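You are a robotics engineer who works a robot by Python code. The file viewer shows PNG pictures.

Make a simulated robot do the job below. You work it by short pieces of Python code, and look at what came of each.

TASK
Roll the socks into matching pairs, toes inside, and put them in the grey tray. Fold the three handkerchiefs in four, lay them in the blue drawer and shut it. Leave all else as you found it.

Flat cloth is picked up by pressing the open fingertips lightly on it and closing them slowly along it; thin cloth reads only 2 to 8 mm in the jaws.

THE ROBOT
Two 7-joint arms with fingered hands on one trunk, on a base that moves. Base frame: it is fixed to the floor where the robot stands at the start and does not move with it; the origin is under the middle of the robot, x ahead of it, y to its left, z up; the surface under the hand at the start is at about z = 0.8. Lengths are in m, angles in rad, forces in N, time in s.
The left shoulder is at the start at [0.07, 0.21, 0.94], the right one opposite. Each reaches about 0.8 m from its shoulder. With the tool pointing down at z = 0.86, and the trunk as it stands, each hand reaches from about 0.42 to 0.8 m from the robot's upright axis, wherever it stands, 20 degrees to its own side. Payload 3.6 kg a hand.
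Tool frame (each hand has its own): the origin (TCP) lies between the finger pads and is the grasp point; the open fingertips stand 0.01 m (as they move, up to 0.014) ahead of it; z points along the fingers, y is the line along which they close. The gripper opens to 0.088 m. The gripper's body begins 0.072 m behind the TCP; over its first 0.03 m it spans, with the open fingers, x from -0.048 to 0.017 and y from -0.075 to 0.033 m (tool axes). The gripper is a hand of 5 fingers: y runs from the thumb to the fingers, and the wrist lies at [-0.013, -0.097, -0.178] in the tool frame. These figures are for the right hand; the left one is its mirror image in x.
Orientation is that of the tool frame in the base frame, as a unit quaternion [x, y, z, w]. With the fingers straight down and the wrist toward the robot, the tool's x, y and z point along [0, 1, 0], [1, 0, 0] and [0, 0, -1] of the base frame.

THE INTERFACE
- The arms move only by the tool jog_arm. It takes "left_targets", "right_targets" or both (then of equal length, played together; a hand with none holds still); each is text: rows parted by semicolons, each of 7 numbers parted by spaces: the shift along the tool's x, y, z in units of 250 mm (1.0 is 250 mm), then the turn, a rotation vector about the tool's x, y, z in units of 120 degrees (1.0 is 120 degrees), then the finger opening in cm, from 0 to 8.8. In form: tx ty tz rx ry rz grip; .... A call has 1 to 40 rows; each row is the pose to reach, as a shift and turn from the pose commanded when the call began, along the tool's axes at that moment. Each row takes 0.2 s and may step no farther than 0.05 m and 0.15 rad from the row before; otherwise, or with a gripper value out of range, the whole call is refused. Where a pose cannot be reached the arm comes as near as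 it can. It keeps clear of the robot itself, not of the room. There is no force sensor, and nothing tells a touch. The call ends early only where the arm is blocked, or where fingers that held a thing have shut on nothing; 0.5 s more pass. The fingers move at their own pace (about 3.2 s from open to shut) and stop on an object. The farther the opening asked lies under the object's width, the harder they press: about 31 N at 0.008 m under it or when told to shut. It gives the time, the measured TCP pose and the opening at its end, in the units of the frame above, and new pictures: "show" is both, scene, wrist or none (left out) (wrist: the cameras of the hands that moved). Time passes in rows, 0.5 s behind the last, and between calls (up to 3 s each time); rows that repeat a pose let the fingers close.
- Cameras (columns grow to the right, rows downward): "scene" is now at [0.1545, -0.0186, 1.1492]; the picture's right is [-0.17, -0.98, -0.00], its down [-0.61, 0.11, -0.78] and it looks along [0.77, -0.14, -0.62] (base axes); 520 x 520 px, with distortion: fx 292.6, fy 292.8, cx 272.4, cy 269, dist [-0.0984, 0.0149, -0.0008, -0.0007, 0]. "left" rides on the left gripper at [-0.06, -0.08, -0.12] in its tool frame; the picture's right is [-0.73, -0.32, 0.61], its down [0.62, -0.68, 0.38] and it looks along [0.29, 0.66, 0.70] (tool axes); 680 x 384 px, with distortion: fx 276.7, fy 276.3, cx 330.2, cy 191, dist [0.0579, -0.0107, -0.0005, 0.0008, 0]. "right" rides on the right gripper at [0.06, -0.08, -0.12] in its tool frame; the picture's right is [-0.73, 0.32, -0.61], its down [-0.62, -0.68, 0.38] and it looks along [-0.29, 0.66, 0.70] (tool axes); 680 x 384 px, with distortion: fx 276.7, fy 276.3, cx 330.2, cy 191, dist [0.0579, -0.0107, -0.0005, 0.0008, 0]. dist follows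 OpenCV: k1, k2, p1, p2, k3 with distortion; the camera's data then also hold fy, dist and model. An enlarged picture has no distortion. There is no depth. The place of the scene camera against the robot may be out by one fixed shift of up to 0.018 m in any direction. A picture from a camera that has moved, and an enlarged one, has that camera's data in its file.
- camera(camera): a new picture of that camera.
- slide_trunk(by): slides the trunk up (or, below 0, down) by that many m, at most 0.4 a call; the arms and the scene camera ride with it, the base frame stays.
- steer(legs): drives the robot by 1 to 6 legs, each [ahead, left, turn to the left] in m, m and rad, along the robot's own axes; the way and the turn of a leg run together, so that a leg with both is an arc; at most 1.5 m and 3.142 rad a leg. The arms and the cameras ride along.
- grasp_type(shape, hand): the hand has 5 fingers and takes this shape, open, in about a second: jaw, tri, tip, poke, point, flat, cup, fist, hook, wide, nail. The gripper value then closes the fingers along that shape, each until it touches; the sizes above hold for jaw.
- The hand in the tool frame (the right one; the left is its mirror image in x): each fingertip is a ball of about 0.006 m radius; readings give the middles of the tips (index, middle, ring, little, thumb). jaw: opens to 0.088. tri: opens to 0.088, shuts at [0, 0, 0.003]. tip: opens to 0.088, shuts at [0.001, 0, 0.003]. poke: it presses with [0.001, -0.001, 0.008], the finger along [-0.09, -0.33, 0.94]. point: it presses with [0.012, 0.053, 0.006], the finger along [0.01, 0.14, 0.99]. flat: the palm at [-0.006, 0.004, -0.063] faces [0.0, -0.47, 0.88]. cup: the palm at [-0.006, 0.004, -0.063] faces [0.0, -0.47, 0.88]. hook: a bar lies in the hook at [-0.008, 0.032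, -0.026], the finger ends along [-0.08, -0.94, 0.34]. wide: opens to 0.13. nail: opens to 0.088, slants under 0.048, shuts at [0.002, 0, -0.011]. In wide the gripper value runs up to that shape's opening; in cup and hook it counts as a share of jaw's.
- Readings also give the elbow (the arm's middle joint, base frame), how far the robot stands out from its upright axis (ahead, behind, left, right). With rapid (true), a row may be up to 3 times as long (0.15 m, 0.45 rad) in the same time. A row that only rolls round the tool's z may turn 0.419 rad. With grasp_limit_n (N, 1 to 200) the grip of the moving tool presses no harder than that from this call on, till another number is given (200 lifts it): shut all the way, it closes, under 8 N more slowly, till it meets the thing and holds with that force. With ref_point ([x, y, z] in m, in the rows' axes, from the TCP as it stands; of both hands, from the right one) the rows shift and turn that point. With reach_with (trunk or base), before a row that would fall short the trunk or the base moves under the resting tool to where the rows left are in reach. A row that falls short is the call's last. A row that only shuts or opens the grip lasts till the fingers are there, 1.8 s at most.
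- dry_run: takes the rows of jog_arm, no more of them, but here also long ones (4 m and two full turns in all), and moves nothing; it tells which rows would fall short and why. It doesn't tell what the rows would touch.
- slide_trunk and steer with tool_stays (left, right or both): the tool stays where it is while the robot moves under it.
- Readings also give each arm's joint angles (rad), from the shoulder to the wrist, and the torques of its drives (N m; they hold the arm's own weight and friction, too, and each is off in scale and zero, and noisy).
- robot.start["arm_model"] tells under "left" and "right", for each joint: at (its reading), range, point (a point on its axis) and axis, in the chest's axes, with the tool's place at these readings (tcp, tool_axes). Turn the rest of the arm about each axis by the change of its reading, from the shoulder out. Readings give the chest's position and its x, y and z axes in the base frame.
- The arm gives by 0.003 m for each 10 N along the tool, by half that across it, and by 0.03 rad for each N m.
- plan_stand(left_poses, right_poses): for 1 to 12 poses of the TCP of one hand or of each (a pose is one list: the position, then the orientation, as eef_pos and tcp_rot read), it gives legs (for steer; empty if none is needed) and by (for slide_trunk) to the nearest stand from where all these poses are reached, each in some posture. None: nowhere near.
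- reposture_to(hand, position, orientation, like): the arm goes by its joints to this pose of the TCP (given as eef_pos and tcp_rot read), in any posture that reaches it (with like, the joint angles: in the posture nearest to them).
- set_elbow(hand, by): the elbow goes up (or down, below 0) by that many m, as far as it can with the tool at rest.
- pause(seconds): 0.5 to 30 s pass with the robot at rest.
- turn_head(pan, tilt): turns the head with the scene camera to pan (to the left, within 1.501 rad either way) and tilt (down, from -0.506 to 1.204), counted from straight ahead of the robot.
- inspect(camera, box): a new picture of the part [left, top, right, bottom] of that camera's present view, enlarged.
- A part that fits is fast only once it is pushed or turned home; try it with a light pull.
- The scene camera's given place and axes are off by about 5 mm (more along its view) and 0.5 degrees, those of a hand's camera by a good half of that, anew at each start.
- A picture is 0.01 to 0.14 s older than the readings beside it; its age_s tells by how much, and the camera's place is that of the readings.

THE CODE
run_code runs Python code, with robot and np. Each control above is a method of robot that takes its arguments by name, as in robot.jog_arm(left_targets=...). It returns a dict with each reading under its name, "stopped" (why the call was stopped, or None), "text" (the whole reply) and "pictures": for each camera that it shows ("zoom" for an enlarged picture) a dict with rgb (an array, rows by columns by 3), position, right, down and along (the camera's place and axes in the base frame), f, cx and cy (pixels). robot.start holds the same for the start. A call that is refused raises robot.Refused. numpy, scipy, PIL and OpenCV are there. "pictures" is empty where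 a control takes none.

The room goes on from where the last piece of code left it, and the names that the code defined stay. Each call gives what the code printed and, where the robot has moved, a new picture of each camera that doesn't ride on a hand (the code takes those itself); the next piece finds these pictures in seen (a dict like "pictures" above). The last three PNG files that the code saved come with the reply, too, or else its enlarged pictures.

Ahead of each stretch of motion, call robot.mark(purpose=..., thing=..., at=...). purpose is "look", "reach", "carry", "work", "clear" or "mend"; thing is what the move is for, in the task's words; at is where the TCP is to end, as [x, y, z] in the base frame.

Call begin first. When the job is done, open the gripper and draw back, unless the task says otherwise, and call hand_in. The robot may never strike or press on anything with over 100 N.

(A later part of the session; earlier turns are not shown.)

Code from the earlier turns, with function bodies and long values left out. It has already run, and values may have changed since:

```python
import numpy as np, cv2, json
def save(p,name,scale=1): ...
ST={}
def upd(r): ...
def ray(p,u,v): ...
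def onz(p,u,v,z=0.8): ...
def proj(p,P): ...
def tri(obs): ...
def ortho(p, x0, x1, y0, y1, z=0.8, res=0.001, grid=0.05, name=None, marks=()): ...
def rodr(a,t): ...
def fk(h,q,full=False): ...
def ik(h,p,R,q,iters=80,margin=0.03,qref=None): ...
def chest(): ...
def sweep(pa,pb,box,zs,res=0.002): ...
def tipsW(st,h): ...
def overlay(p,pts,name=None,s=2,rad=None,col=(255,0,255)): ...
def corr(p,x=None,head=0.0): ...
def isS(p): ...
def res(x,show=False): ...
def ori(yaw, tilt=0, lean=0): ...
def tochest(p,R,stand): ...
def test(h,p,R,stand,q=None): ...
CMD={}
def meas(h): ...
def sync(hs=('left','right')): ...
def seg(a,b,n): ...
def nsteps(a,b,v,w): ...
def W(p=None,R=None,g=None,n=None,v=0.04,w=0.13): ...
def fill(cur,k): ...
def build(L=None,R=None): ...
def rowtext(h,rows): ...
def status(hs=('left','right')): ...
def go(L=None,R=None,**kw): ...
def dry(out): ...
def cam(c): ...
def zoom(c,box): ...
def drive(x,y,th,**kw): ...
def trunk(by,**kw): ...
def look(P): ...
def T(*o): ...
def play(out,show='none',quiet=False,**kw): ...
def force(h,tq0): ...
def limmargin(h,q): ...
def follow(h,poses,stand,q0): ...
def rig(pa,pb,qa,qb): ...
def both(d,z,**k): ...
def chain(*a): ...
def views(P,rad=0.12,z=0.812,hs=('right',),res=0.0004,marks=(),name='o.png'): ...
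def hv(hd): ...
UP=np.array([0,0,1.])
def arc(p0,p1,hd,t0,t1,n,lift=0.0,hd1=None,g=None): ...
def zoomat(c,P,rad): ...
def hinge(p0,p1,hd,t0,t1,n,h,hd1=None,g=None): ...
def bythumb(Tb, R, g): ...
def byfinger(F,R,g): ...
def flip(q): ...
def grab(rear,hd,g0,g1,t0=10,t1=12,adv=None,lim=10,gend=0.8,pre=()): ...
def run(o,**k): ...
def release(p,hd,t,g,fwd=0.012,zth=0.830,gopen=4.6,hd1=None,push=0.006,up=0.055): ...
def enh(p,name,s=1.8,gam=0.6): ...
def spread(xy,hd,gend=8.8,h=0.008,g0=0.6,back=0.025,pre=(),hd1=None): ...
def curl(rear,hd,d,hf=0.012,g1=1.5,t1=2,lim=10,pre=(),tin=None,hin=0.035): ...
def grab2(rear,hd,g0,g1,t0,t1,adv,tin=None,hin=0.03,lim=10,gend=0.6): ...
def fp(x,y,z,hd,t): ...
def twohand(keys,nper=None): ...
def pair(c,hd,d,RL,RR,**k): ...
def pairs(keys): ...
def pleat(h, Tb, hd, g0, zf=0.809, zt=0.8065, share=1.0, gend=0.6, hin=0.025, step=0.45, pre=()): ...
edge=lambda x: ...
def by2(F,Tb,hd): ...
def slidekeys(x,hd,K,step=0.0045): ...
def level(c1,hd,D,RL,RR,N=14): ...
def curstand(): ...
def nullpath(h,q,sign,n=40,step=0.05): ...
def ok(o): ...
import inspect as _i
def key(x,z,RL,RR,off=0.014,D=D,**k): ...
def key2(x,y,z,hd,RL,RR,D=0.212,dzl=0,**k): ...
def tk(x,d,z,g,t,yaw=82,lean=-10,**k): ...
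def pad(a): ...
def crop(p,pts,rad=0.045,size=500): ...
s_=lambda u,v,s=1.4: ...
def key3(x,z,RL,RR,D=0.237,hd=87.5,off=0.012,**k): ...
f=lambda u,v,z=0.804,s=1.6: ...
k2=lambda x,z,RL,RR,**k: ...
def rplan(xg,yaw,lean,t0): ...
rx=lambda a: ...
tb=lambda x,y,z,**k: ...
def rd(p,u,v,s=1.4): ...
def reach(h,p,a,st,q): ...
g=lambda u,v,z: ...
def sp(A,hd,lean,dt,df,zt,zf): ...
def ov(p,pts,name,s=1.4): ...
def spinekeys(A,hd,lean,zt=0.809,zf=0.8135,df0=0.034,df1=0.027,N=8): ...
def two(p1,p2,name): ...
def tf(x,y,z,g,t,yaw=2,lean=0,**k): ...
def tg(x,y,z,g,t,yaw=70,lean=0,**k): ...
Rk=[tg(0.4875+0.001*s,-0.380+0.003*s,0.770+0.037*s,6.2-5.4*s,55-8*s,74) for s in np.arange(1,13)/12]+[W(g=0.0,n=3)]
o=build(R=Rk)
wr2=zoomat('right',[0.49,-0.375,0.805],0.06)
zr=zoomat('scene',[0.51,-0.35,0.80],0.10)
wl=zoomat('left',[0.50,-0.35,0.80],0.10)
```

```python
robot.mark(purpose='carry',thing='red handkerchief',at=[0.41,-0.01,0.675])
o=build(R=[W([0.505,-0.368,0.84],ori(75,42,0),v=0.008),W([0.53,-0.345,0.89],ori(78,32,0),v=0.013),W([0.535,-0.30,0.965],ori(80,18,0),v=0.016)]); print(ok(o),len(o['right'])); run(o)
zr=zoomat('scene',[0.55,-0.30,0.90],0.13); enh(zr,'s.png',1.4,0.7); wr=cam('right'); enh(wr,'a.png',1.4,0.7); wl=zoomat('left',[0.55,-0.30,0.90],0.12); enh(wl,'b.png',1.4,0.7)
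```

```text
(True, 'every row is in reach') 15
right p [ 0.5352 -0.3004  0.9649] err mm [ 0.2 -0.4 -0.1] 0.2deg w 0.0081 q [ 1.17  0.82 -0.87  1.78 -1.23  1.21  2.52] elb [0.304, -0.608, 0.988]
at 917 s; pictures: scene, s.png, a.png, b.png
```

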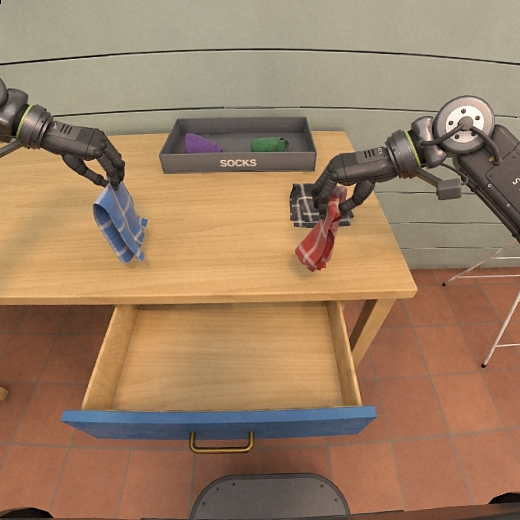

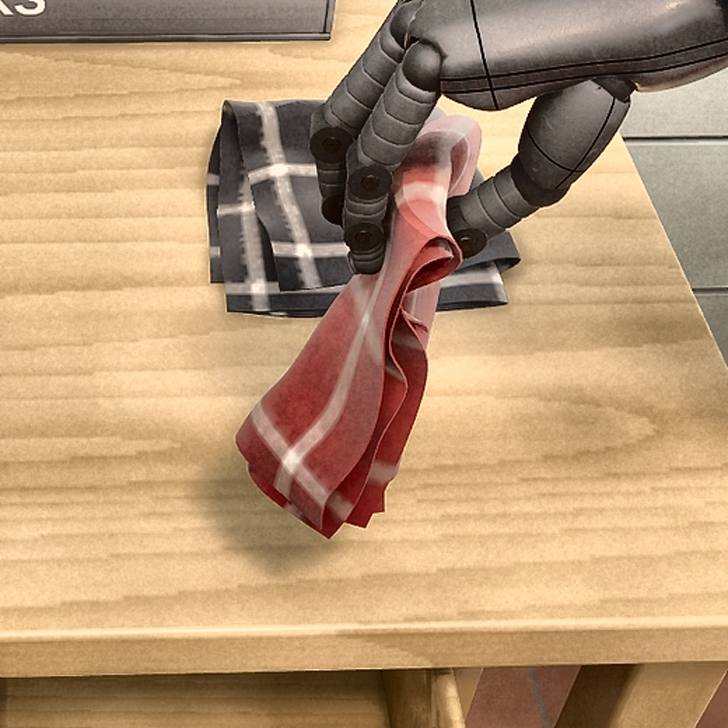

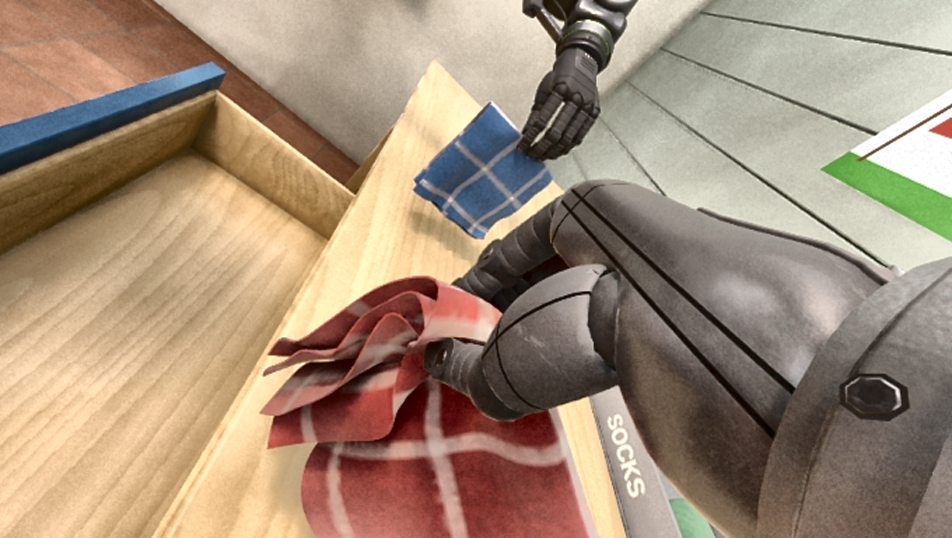

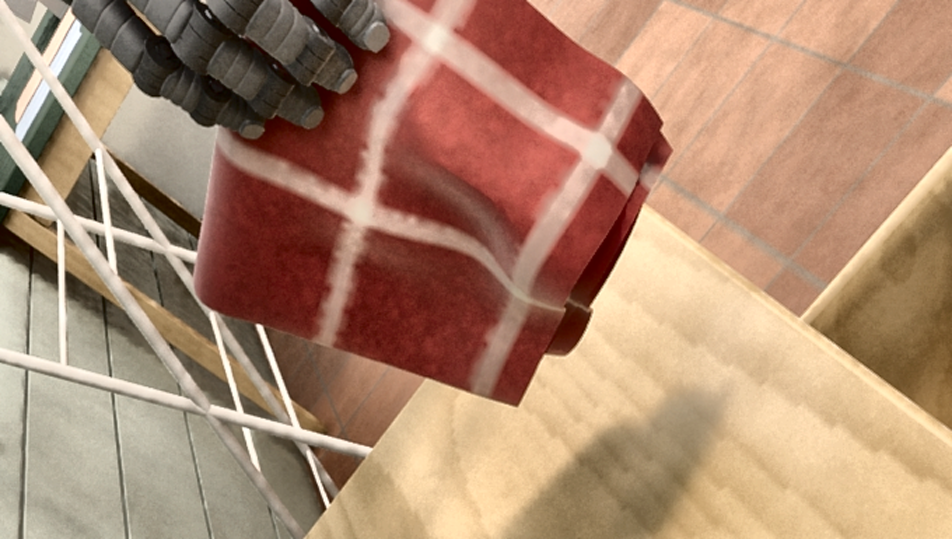

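```python
P0=np.array(ST['right_eef_pos'])
print('near bottom top-layer'); A=T((zr,330,538,1.4),(wl,662,128,1.4),(wr,270,353,1.4)); print(A-P0)
print('near bottom lowest'); A=T((zr,383,512,1.4),(wr,268,447,1.4)); print(A-P0)
print('cross near'); A=T((zr,291,461,1.4),(wl,598,152,1.4)); print(A-P0)
print('cross b2'); A=T((zr,259,412,1.4),(wl,520,290,1.4)); print(A-P0)
for nme,(u_,v_) in dict(farbottom=(518,406),farspine=(205,305)).items():
    d=rd(wl,u_,v_); o_=wl['position']
    for yy in (-0.30,-0.315): print(nme,np.round(o_+d*(yy-o_[1])/d[1]-P0,3))
print('spine near'); A=T((zr,458,255,1.4),(wr,424,335,1.4)); print(A-P0)
P0=np.array(ST['left_eef_pos']); zl=zoomat('scene',P0-0.06*UP,0.12); wl2=cam('left'); wr3=zoomat('right',P0-0.06*UP,0.11)
two(zl,wr3,'s.png'); enh(wl2,'a.png',1.4,0.7)
```

```text
near bottom top-layer
[ 0.4938 -0.2792  0.8772] [1.7 1.7 1.8]
[-0.0414  0.0212 -0.0877]
near bottom lowest
[ 0.5164 -0.3081  0.8584] [2. 2.]
[-0.0188 -0.0077 -0.1065]
cross near
[ 0.514  -0.2689  0.8937] [0.3 0.3]
[-0.0212  0.0315 -0.0712]
cross b2
[ 0.5545 -0.2662  0.8845] [4.6 4.6]
[ 0.0193  0.0342 -0.0804]
farbottom [ 0.051  0.    -0.117]
farbottom [ 0.052 -0.015 -0.124]
farspine [ 0.088  0.    -0.005]
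farspine [ 0.09  -0.015 -0.008]
spine near
[ 0.5174 -0.314   0.9742] [2.4 2.4]
[-0.0178 -0.0136  0.0093]
at 918 s; pictures: s.png, a.png
```

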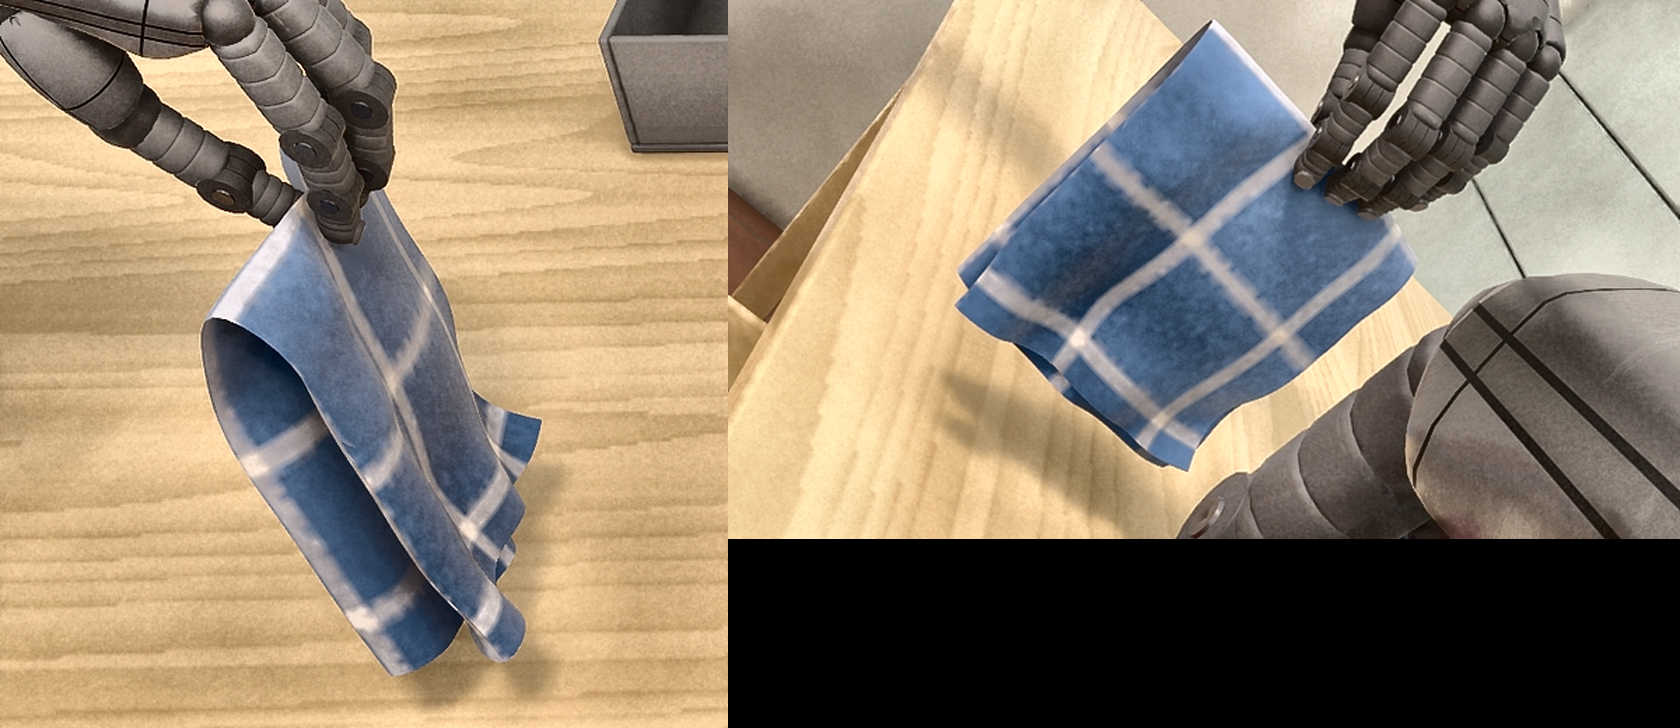

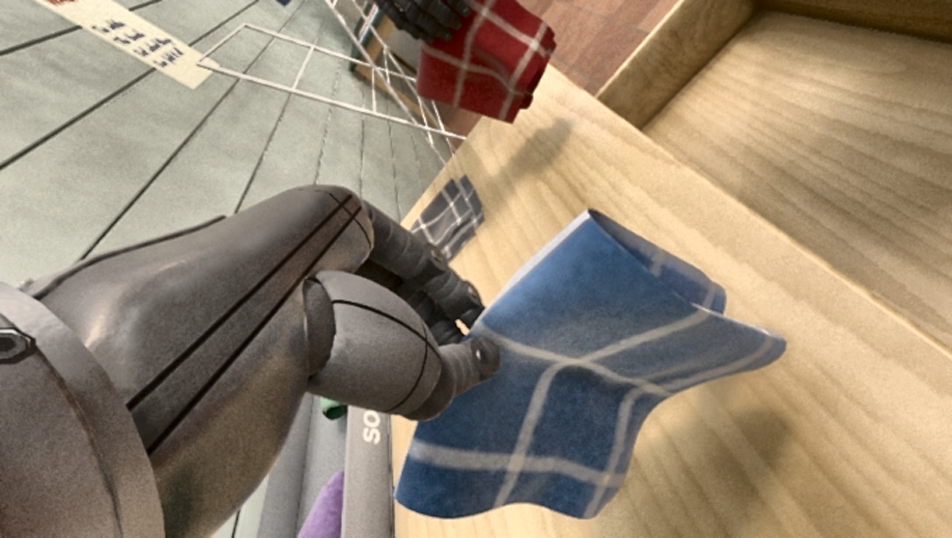

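```python
Od=np.array([0.3284,-0.1029,0.0]); ad=hv(-3.26); ld=hv(86.74)
def loc(P): P=np.array(P)-Od; return np.array([P@ad,P@ld,P[2]])
print(loc([0.3039,-0.3562,0.7657]),loc([0.3667,0.1144,0.66]),loc([0.3385,-0.3324,0.66]),loc([0.52,-0.1691,0.8]))
BOX={'panel':([-0.032,-0.258,0.635],[-0.010,0.243,0.768]),'front':([-0.012,-0.243,0.64],[0.0,0.232,0.752]),'wallL':([0,0.219,0.64],[0.4,0.232,0.752]),'wallR':([0,-0.243,0.64],[0.4,-0.230,0.752]),'table':([0.193,-0.39,0.77],[0.9,1.1,0.802]),'floor':([0,-0.24,0.6],[0.4,0.23,0.657])}
def bd(P,b):
    q=loc(P); d=np.maximum(np.maximum(np.array(b[0])-q,q-np.array(b[1])),0); return np.linalg.norm(d)
def spheres(h,p,R,g):
    s=1 if h=='right' else -1; e=g/200+0.006
    S={'cam':((0.0635,-0.088,-0.128),0.022),'cambr':((0.035,-0.075,-0.135),0.012),'wrist':((-0.013,-0.097,-0.178),0.05),'flange':((-0.013,-0.065,-0.125),0.04),'palm':((-0.013,-0.02,-0.085),0.034),'thbase':((0.003,-0.04-0.1*e,-0.055),0.016),'knuck':((0.005,0.025+0.5*e,-0.04),0.011),'little':((-0.038,0.02+0.5*e,-0.045),0.011)}
    return {k:(p+R@np.array([v[0][0]*s,v[0][1],v[0][2]]),v[1]) for k,v in S.items()}
def clear(h,p,R,g=0.8,elb=None):
    S=spheres(h,np.array(p),R,g)
    if elb is not None:
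        w=S['wrist'][0]
        for i,t in enumerate(np.linspace(0.1,1,8)): S['fore%d'%i]=(w+(np.array(elb)-w)*t,0.052)
    c=sorted((bd(P,b)-r,k,bn) for k,(P,r) in S.items() for bn,b in BOX.items())
    return [(int(d*1000),k,bn) for d,k,bn in c[:2]]
for x in (0.405,0.42,0.435):
    for a in [(76,5,0),(76,10,10),(85,10,0),(88,20,0),(88,30,0),(88,25,8),(80,25,12),(92,35,5)]:
        print(x,a,clear('right',[x,-0.005,0.672],ori(*a)))
```

```text
[-0.0101 -0.2543  0.7657] [0.0259 0.2191 0.66  ] [ 0.0231 -0.2286  0.66  ] [ 0.1951 -0.0552  0.8   ]
0.405 (76, 5, 0) [(1, 'cam', 'panel'), (17, 'cam', 'front')]
0.405 (76, 10, 10) [(9, 'cam', 'panel'), (19, 'cam', 'front')]
0.405 (85, 10, 0) [(-1, 'cam', 'panel'), (9, 'cam', 'front')]
0.405 (88, 20, 0) [(-7, 'cam', 'front'), (-1, 'cam', 'panel')]
0.405 (88, 30, 0) [(-11, 'cam', 'front'), (-1, 'cam', 'panel')]
0.405 (88, 25, 8) [(7, 'cam', 'front'), (16, 'cam', 'panel')]
0.405 (80, 25, 12) [(0, 'cam', 'front'), (7, 'cam', 'panel')]
0.405 (92, 35, 5) [(10, 'cam', 'front'), (20, 'thbase', 'floor')]
0.42 (76, 5, 0) [(6, 'cam', 'panel'), (18, 'cam', 'front')]
0.42 (76, 10, 10) [(20, 'cam', 'panel'), (25, 'cam', 'front')]
0.42 (85, 10, 0) [(10, 'cam', 'panel'), (14, 'cam', 'front')]
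0.42 (88, 20, 0) [(5, 'cam', 'front'), (13, 'cam', 'panel')]
0.42 (88, 30, 0) [(3, 'cam', 'front'), (13, 'cam', 'panel')]
0.42 (88, 25, 8) [(15, 'wrist', 'table'), (22, 'cam', 'front')]
0.42 (80, 25, 12) [(13, 'cam', 'front'), (22, 'cam', 'panel')]
0.42 (92, 35, 5) [(12, 'wrist', 'table'), (20, 'thbase', 'floor')]
0.435 (76, 5, 0) [(16, 'cam', 'panel'), (22, 'cam', 'front')]
0.435 (76, 10, 10) [(26, 'wrist', 'table'), (33, 'cam', 'panel')]
0.435 (85, 10, 0) [(23, 'cam', 'front'), (24, 'cam', 'panel')]
0.435 (88, 20, 0) [(19, 'cam', 'front'), (25, 'wrist', 'table')]
0.435 (88, 30, 0) [(18, 'cam', 'front'), (25, 'wrist', 'table')]
0.435 (88, 25, 8) [(0, 'wrist', 'table'), (21, 'flange', 'table')]
0.435 (80, 25, 12) [(11, 'wrist', 'table'), (28, 'cam', 'front')]
0.435 (92, 35, 5) [(-1, 'wrist', 'table'), (20, 'thbase', 'floor')]
at 918 s; pictures: none, as the robot has not moved
```

```python
def chk(h,o):
    Q,E=follow(h,[(r[0],r[1]) for r in o[h]],curstand(),ST[h+'_joint angles'])
    worst=sorted([(clear(h,r[0],r[1],r[2])[0],i) for i,r in enumerate(o[h])])[:2]
    print('ik',int(E.max()*1000),'qend',np.round(Q[-1],2),'clear',worst)
Rp=ori(78,12,5)
Rk=[W([0.46,-0.14,0.965],ori(78,12,3),v=0.02),W([0.42,0.04,0.925],Rp,v=0.02),W([0.418,0.078,0.86],v=0.016),W([0.418,0.08,0.795],v=0.012)]
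o1=build(R=Rk); print(ok(o1),len(o1['right'])); chk('right',o1)
Rk2=[W([0.42,0.066,0.768],Rp,v=0.008),W([0.425,0.035,0.728],v=0.009),W([0.43,0.004,0.692],v=0.009),W([0.432,-0.010,0.675],v=0.006)]
o2=build(R=Rk+Rk2); print(ok(o2),len(o2['right'])); chk('right',o2)
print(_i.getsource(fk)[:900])
```

```text
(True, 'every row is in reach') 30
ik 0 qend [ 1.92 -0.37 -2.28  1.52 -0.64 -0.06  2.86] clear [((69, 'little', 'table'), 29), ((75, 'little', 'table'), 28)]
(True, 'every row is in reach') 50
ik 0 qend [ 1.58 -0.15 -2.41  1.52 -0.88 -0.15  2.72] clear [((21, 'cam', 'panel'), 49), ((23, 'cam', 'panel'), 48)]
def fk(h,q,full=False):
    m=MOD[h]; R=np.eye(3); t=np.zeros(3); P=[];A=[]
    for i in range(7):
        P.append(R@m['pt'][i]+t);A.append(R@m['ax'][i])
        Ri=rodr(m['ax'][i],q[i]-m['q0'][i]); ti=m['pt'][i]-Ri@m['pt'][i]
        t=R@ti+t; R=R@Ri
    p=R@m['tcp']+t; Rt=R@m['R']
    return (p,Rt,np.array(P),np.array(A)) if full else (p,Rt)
at 918 s; pictures: scene
```

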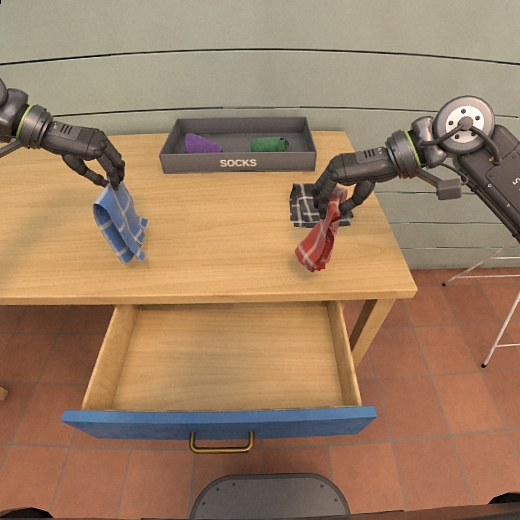

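```python
run(o1)
print(clear('right',CMD['right'][0],CMD['right'][1],0.8,ST['right_elbow']))
zr=zoomat('scene',[0.43,0.06,0.73],0.13); enh(zr,'s.png',1.4,0.7); wr=cam('right'); enh(wr,'a.png',1.4,0.7); wl=cam('left'); enh(wl,'b.png',1.4,0.7)
```

```text
right p [0.4176 0.0798 0.7947] err mm [-0.4 -0.2 -0.3] 0.1deg w 0.0056 q [ 1.92 -0.36 -2.26  1.55 -0.2  -0.07  2.42] elb [0.379, -0.275, 1.139]
[(69, 'little', 'table'), (78, 'knuck', 'wallL')]
at 925 s; pictures: scene, s.png, a.png, b.png
```

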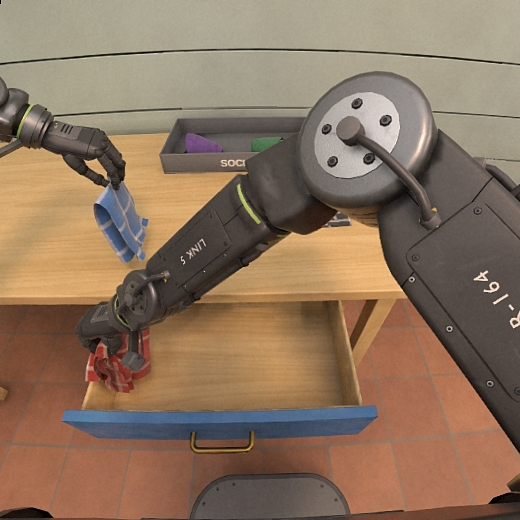

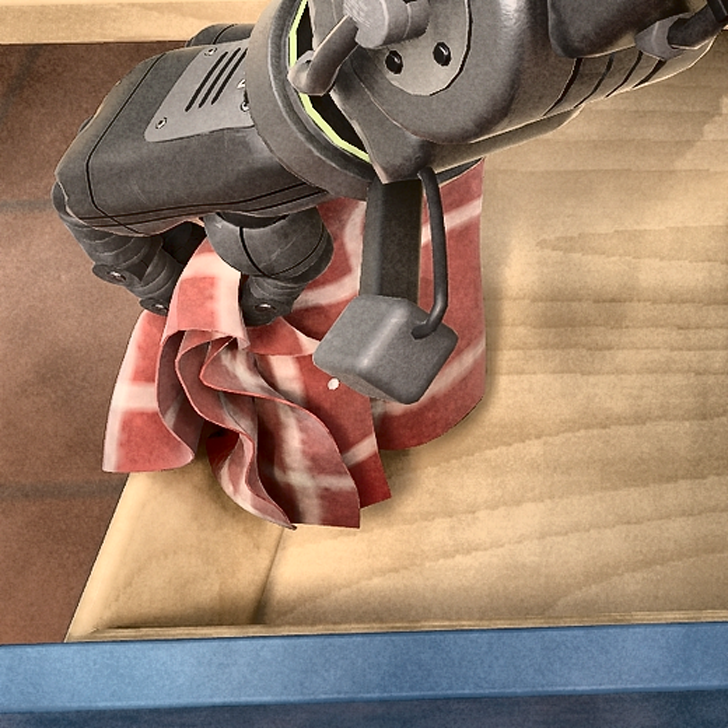

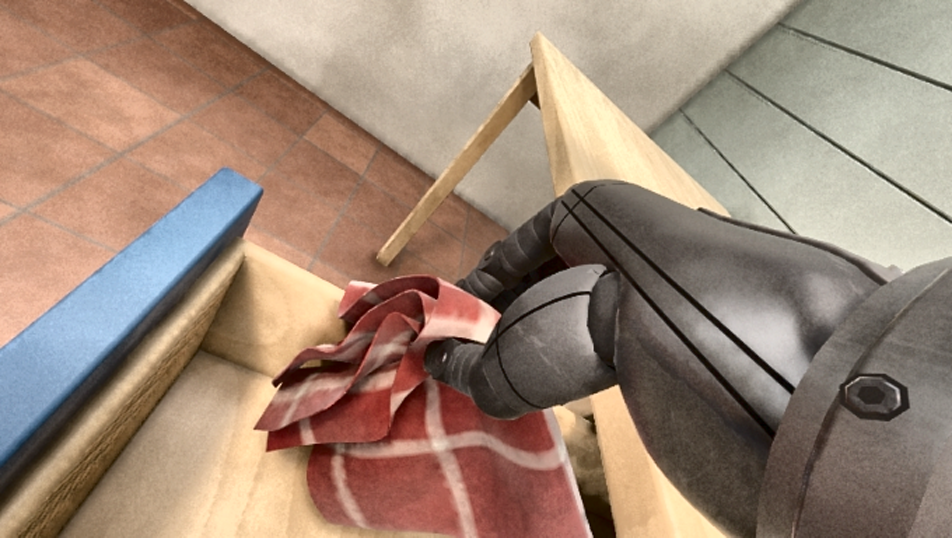

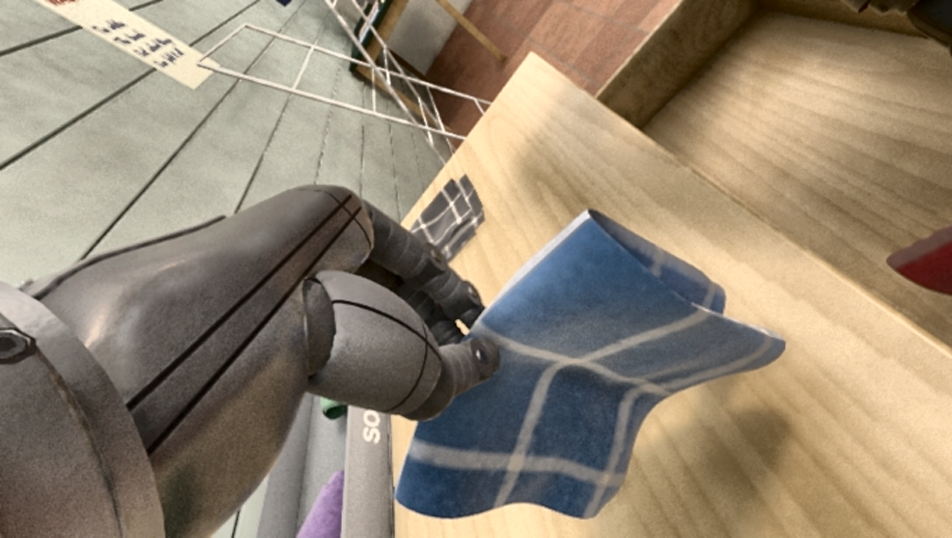

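```python
robot.mark(purpose='mend',thing='red handkerchief',at=[0.418,0.052,0.80])
o=build(R=[W([0.418,0.055,0.835],v=0.010),W([0.418,0.045,0.865],v=0.010),W([0.418,0.047,0.83],v=0.010),W([0.418,0.055,0.80],v=0.010)]); print(ok(o)); run(o)
zr=zoomat('scene',[0.43,0.05,0.73],0.13); enh(zr,'s.png',1.4,0.7); wr=cam('right'); enh(wr,'a.png',1.4,0.7)
```

```text
(True, 'every row is in reach')
right p [0.4173 0.0547 0.7999] err mm [-0.7 -0.3 -0.1] 0.1deg w 0.0056 q [ 1.92 -0.26 -2.24  1.65  0.07 -0.1   2.08] elb [0.387, -0.303, 1.143]
at 929 s; pictures: scene, s.png, a.png
```

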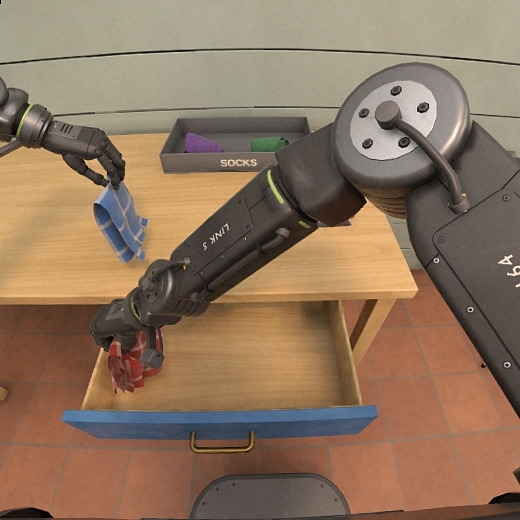

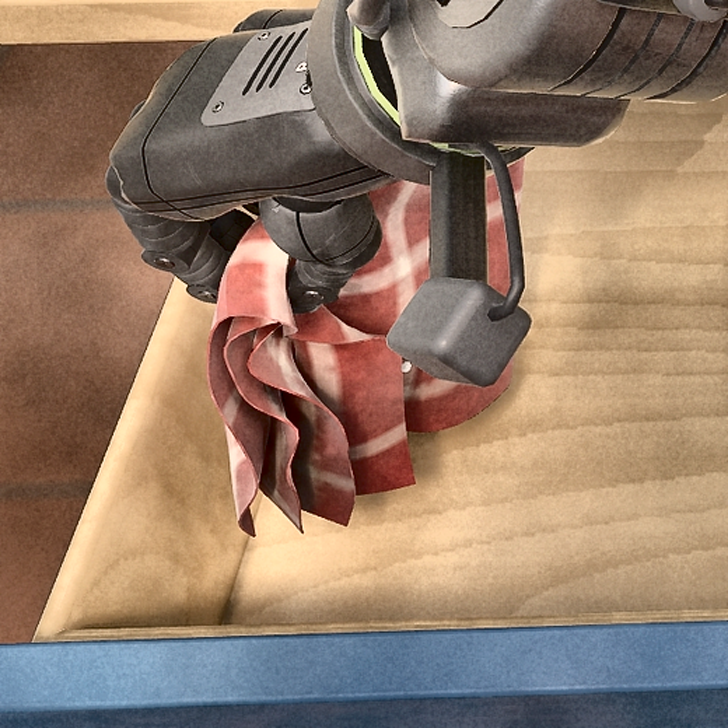

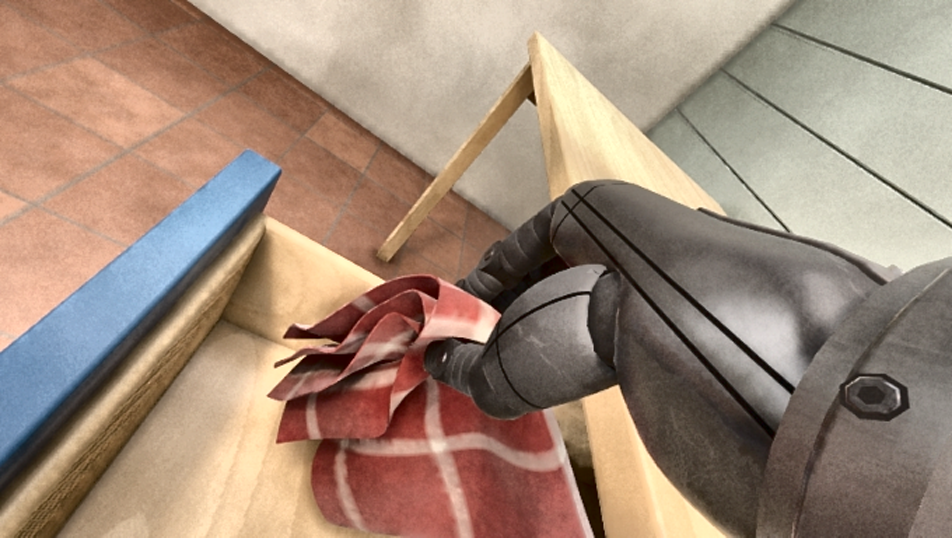

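```python
robot.mark(purpose='carry',thing='red handkerchief',at=[0.432,-0.03,0.675])
o=build(R=[W([0.419,0.066,0.788],v=0.006),W([0.42,0.05,0.770],v=0.008),W([0.423,0.018,0.744],v=0.009),W([0.427,-0.008,0.712],v=0.009)]); print(ok(o)); run(o)
print(clear('right',CMD['right'][0],CMD['right'][1],0.8,ST['right_elbow']))
zr=zoomat('scene',[0.44,0.03,0.68],0.13); enh(zr,'s.png',1.4,0.7); wr=cam('right'); enh(wr,'a.png',1.4,0.7)
```

```text
(True, 'every row is in reach')
right p [ 0.4264 -0.0087  0.7118] err mm [-0.6 -0.7 -0.2] 0.2deg w 0.0056 q [ 1.58 -0.03 -2.23  1.66  0.34 -0.16  1.41] elb [0.41, -0.375, 1.045]
[(43, 'cam', 'panel'), (46, 'little', 'table')]
at 933 s; pictures: scene, s.png, a.png
```

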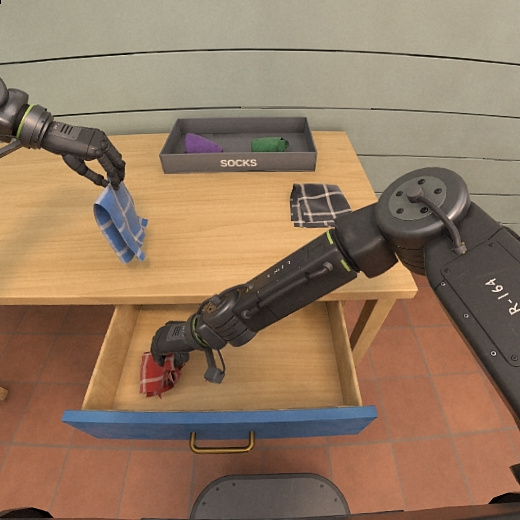

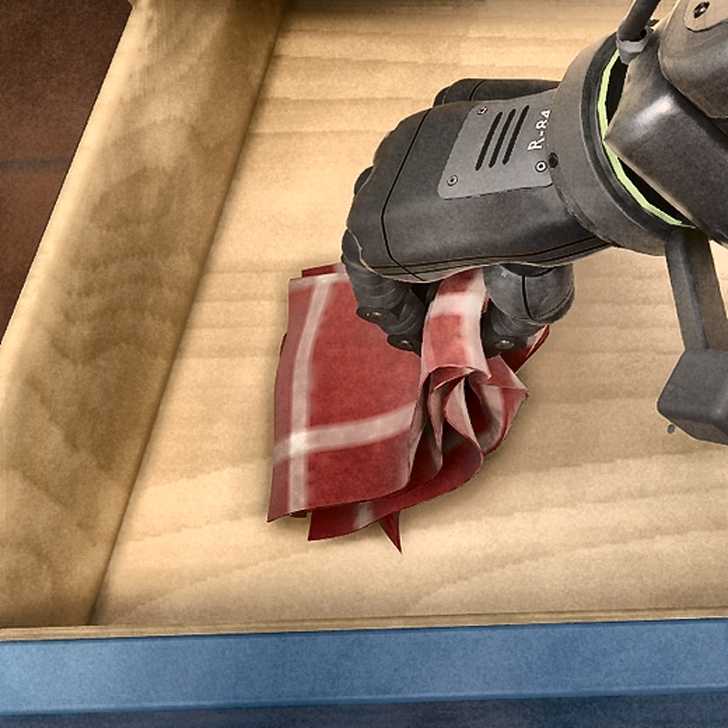

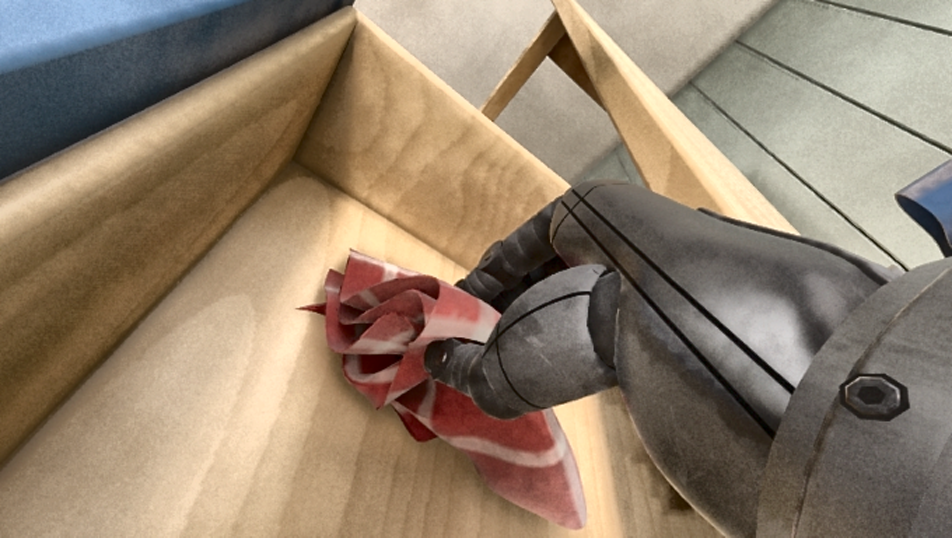

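```python
wr2=zoomat('right',[0.435,0.0,0.675],0.07); enh(wr2,'a.png',1.4,0.6)
zr2=zoomat('scene',[0.42,0.02,0.675],0.08); enh(zr2,'s.png',1.4,0.6)
g=lambda u,v,z=0.659: np.round(onz(zr,*s_(u,v),z),4)
print(g(268,520),g(308,540),g(401,553),g(290,280),g(302,268))
```

```text
[0.3939 0.0655 0.659 ] [0.3861 0.0509 0.659 ] [0.3791 0.0195 0.659 ] [0.4799 0.0756 0.659 ] [0.4843 0.0722 0.659 ]
at 933 s; pictures: a.png, s.png
```

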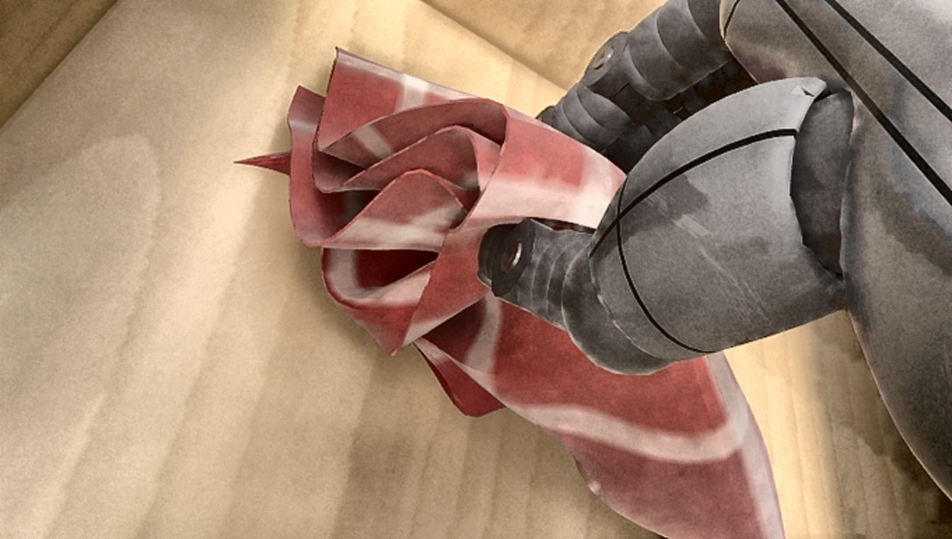

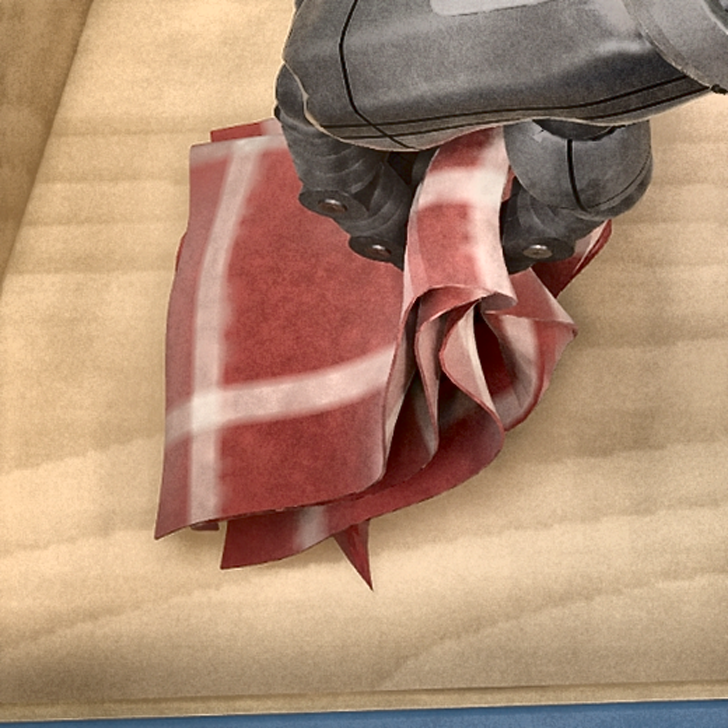

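```python
robot.mark(purpose='carry',thing='red handkerchief',at=[0.42,-0.283,0.675])
Rq=ori(78,20,3)
o=build(R=[W([0.424,-0.03,0.745],ori(78,16,4),v=0.009),W([0.42,-0.075,0.765],Rq,v=0.009),W([0.418,-0.13,0.752],v=0.009),W([0.418,-0.185,0.725],v=0.009)]); print(ok(o),len(o['right'])); chk('right',o); run(o)
print(clear('right',CMD['right'][0],CMD['right'][1],0.8,ST['right_elbow']))
wr2=zoomat('right',[0.425,-0.17,0.68],0.08); enh(wr2,'a.png',1.4,0.6)
zr2=zoomat('scene',[0.42,-0.15,0.68],0.10); enh(zr2,'s.png',1.4,0.6)
```

```text
(True, 'every row is in reach') 25
ik 0 qend [ 1.5   0.65 -2.2   2.    0.04  0.    1.21] clear [((35, 'cam', 'panel'), 24), ((38, 'cam', 'panel'), 23)]
right p [ 0.4173 -0.1861  0.7249] err mm [-0.7 -1.1 -0.1] 0.5deg w 0.0056 q [ 1.5   0.66 -2.21  2.02  0.08 -0.01  1.17] elb [0.346, -0.572, 1.026]
[(35, 'cam', 'panel'), (42, 'flange', 'wallR')]
at 939 s; pictures: scene, a.png, s.png
```

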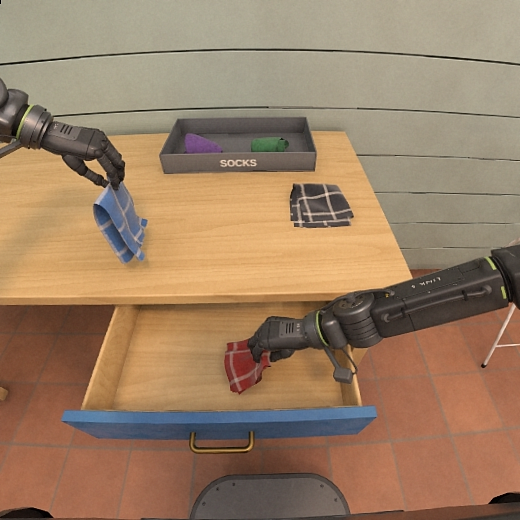

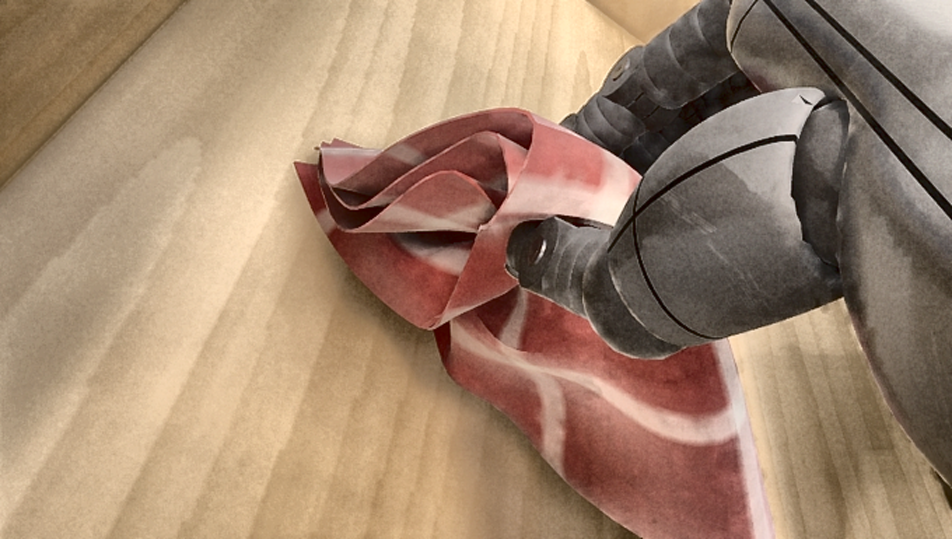

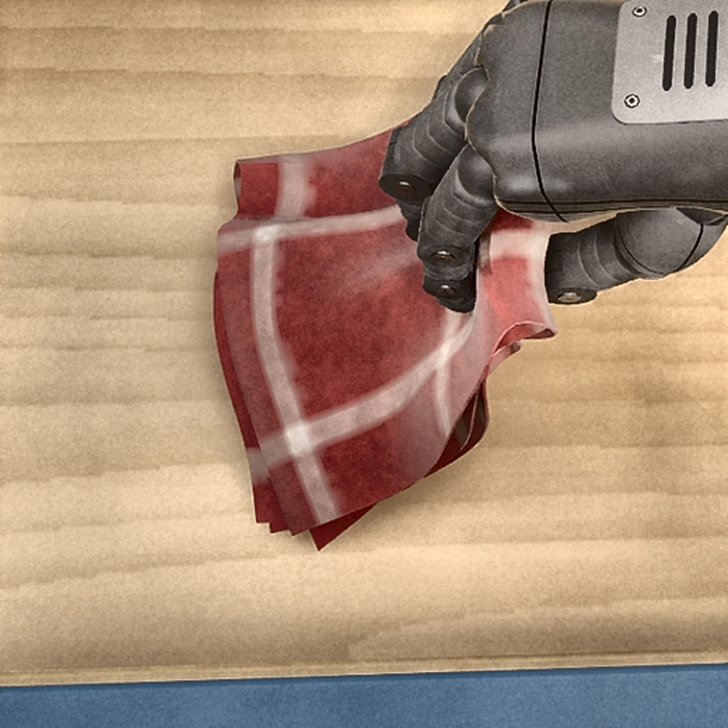

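```python
for y_,a in [(-0.275,(78,-3,5)),(-0.272,(76,-3,3)),(-0.278,(78,-8,5)),(-0.268,(78,2,5))]:
    print(y_,a,clear('right',[0.424,y_,0.676],ori(*a)))
Re=ori(77,-5,4)
o=build(R=[W([0.42,-0.23,0.703],ori(78,8,4),v=0.009),W([0.423,-0.262,0.684],Re,v=0.007),W([0.424,-0.274,0.676],v=0.005)]); print(ok(o),len(o['right'])); chk('right',o)
```

```text
-0.275 (78, -3, 5) [(9, 'thbase', 'wallR'), (10, 'flange', 'wallR')]
-0.272 (76, -3, 3) [(11, 'flange', 'wallR'), (13, 'thbase', 'wallR')]
-0.278 (78, -8, 5) [(11, 'thbase', 'wallR'), (16, 'flange', 'wallR')]
-0.268 (78, 2, 5) [(5, 'flange', 'wallR'), (11, 'palm', 'wallR')]
(True, 'every row is in reach') 15
ik 0 qend [ 1.74  0.49 -2.52  1.93  1.63 -0.15 -0.18] clear [((13, 'thbase', 'wallR'), 14), ((16, 'flange', 'wallR'), 13)]
at 939 s; pictures: scene
```

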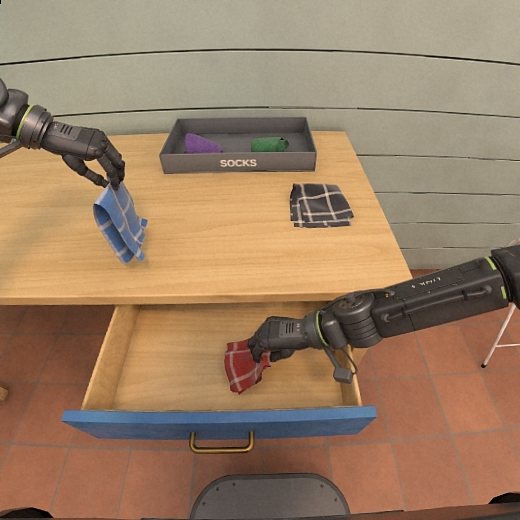

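```python
run(o)
print(clear('right',CMD['right'][0],CMD['right'][1],0.8,ST['right_elbow'])); print(np.round(tipsW(ST,'right'),4))
wr2=zoomat('right',[0.43,-0.26,0.67],0.08); enh(wr2,'a.png',1.4,0.6)
zr2=zoomat('scene',[0.43,-0.24,0.67],0.11); enh(zr2,'s.png',1.4,0.6); wl=zoomat('left',[0.43,-0.26,0.68],0.13); enh(wl,'b.png',1.4,0.6)
```

```text
right p [ 0.4231 -0.2746  0.6768] err mm [-0.9 -0.6  0.8] 0.2deg w 0.0056 q [ 1.18  0.81 -1.77  1.96  1.33 -0.7  -0.25] elb [0.301, -0.603, 0.967]
[(12, 'thbase', 'wallR'), (13, 'flange', 'wallR')]
[[ 0.4209 -0.2664  0.6737]
 [ 0.4335 -0.2689  0.6735]
 [ 0.4449 -0.2759  0.6737]
 [ 0.4602 -0.277   0.6838]
 [ 0.4225 -0.2797  0.6761]]
at 944 s; pictures: scene, a.png, s.png, b.png
```

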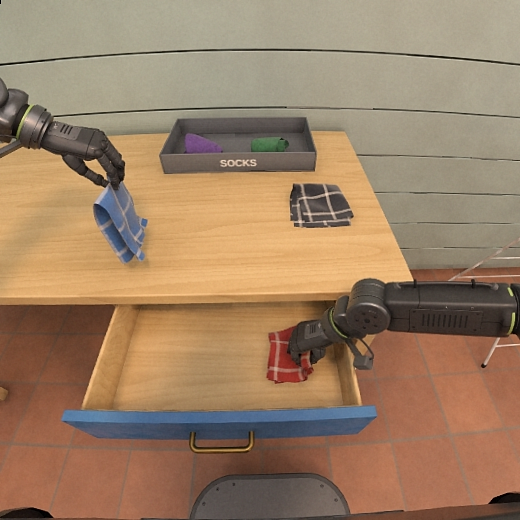

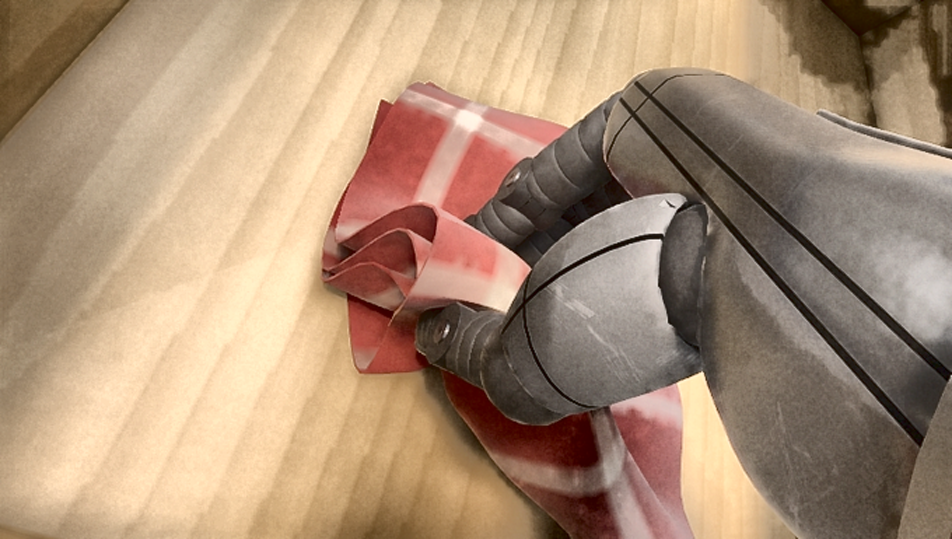

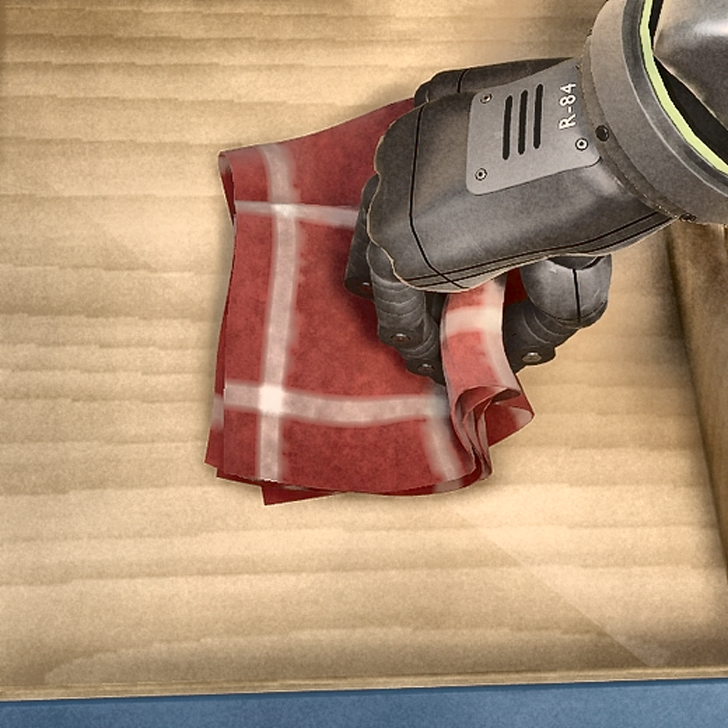

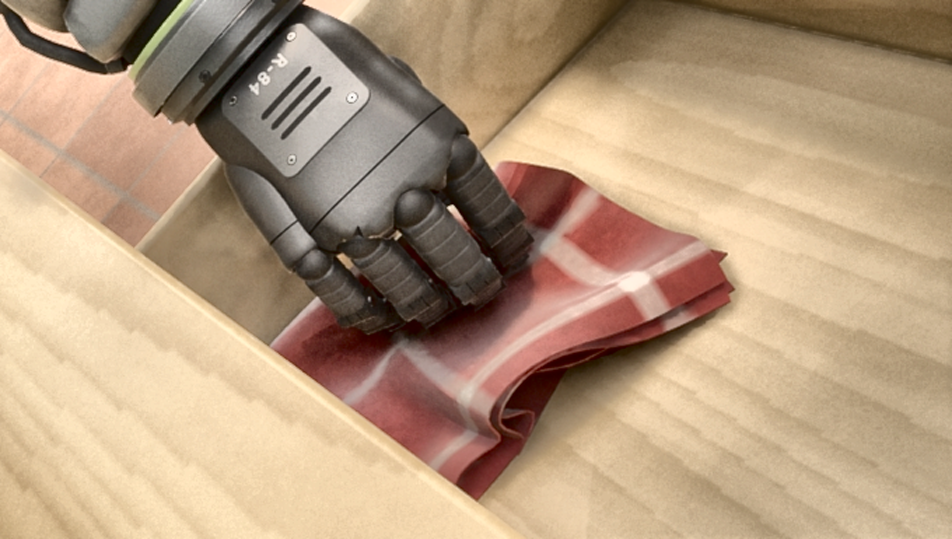

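```python
p0,R0,g0=CMD['right']
robot.mark(purpose='clear',thing='red handkerchief',at=[0.424,-0.265,0.74])
o=build(R=[W(p0+[0,0.002,0.002],g=3.4,n=7),W(p0+[0,0.002,0.025],v=0.007),W(p0+[0,0.006,0.06],g=4.0,v=0.012)]); print(ok(o),len(o['right'])); chk('right',o); run(o)
wr2=zoomat('right',[0.44,-0.25,0.67],0.09); enh(wr2,'a.png',1.4,0.6)
zr2=zoomat('scene',[0.44,-0.24,0.67],0.11); enh(zr2,'s.png',1.4,0.6); wl=zoomat('left',[0.43,-0.26,0.68],0.13); enh(wl,'b.png',1.4,0.6)
```

```text
(True, 'every row is in reach') 14
ik 0 qend [ 1.29  0.83 -1.72  2.04  1.42 -0.81 -0.2 ] clear [((13, 'thbase', 'wallR'), 0), ((13, 'thbase', 'wallR'), 1)]
right p [ 0.4232 -0.2692  0.7363] err mm [-0.8 -1.2  0.3] 0.2deg w 0.0392 q [ 1.31  0.84 -1.74  2.08  1.4  -0.8  -0.18] elb [0.305, -0.61, 0.996]
at 948 s; pictures: scene, a.png, s.png, b.png
```

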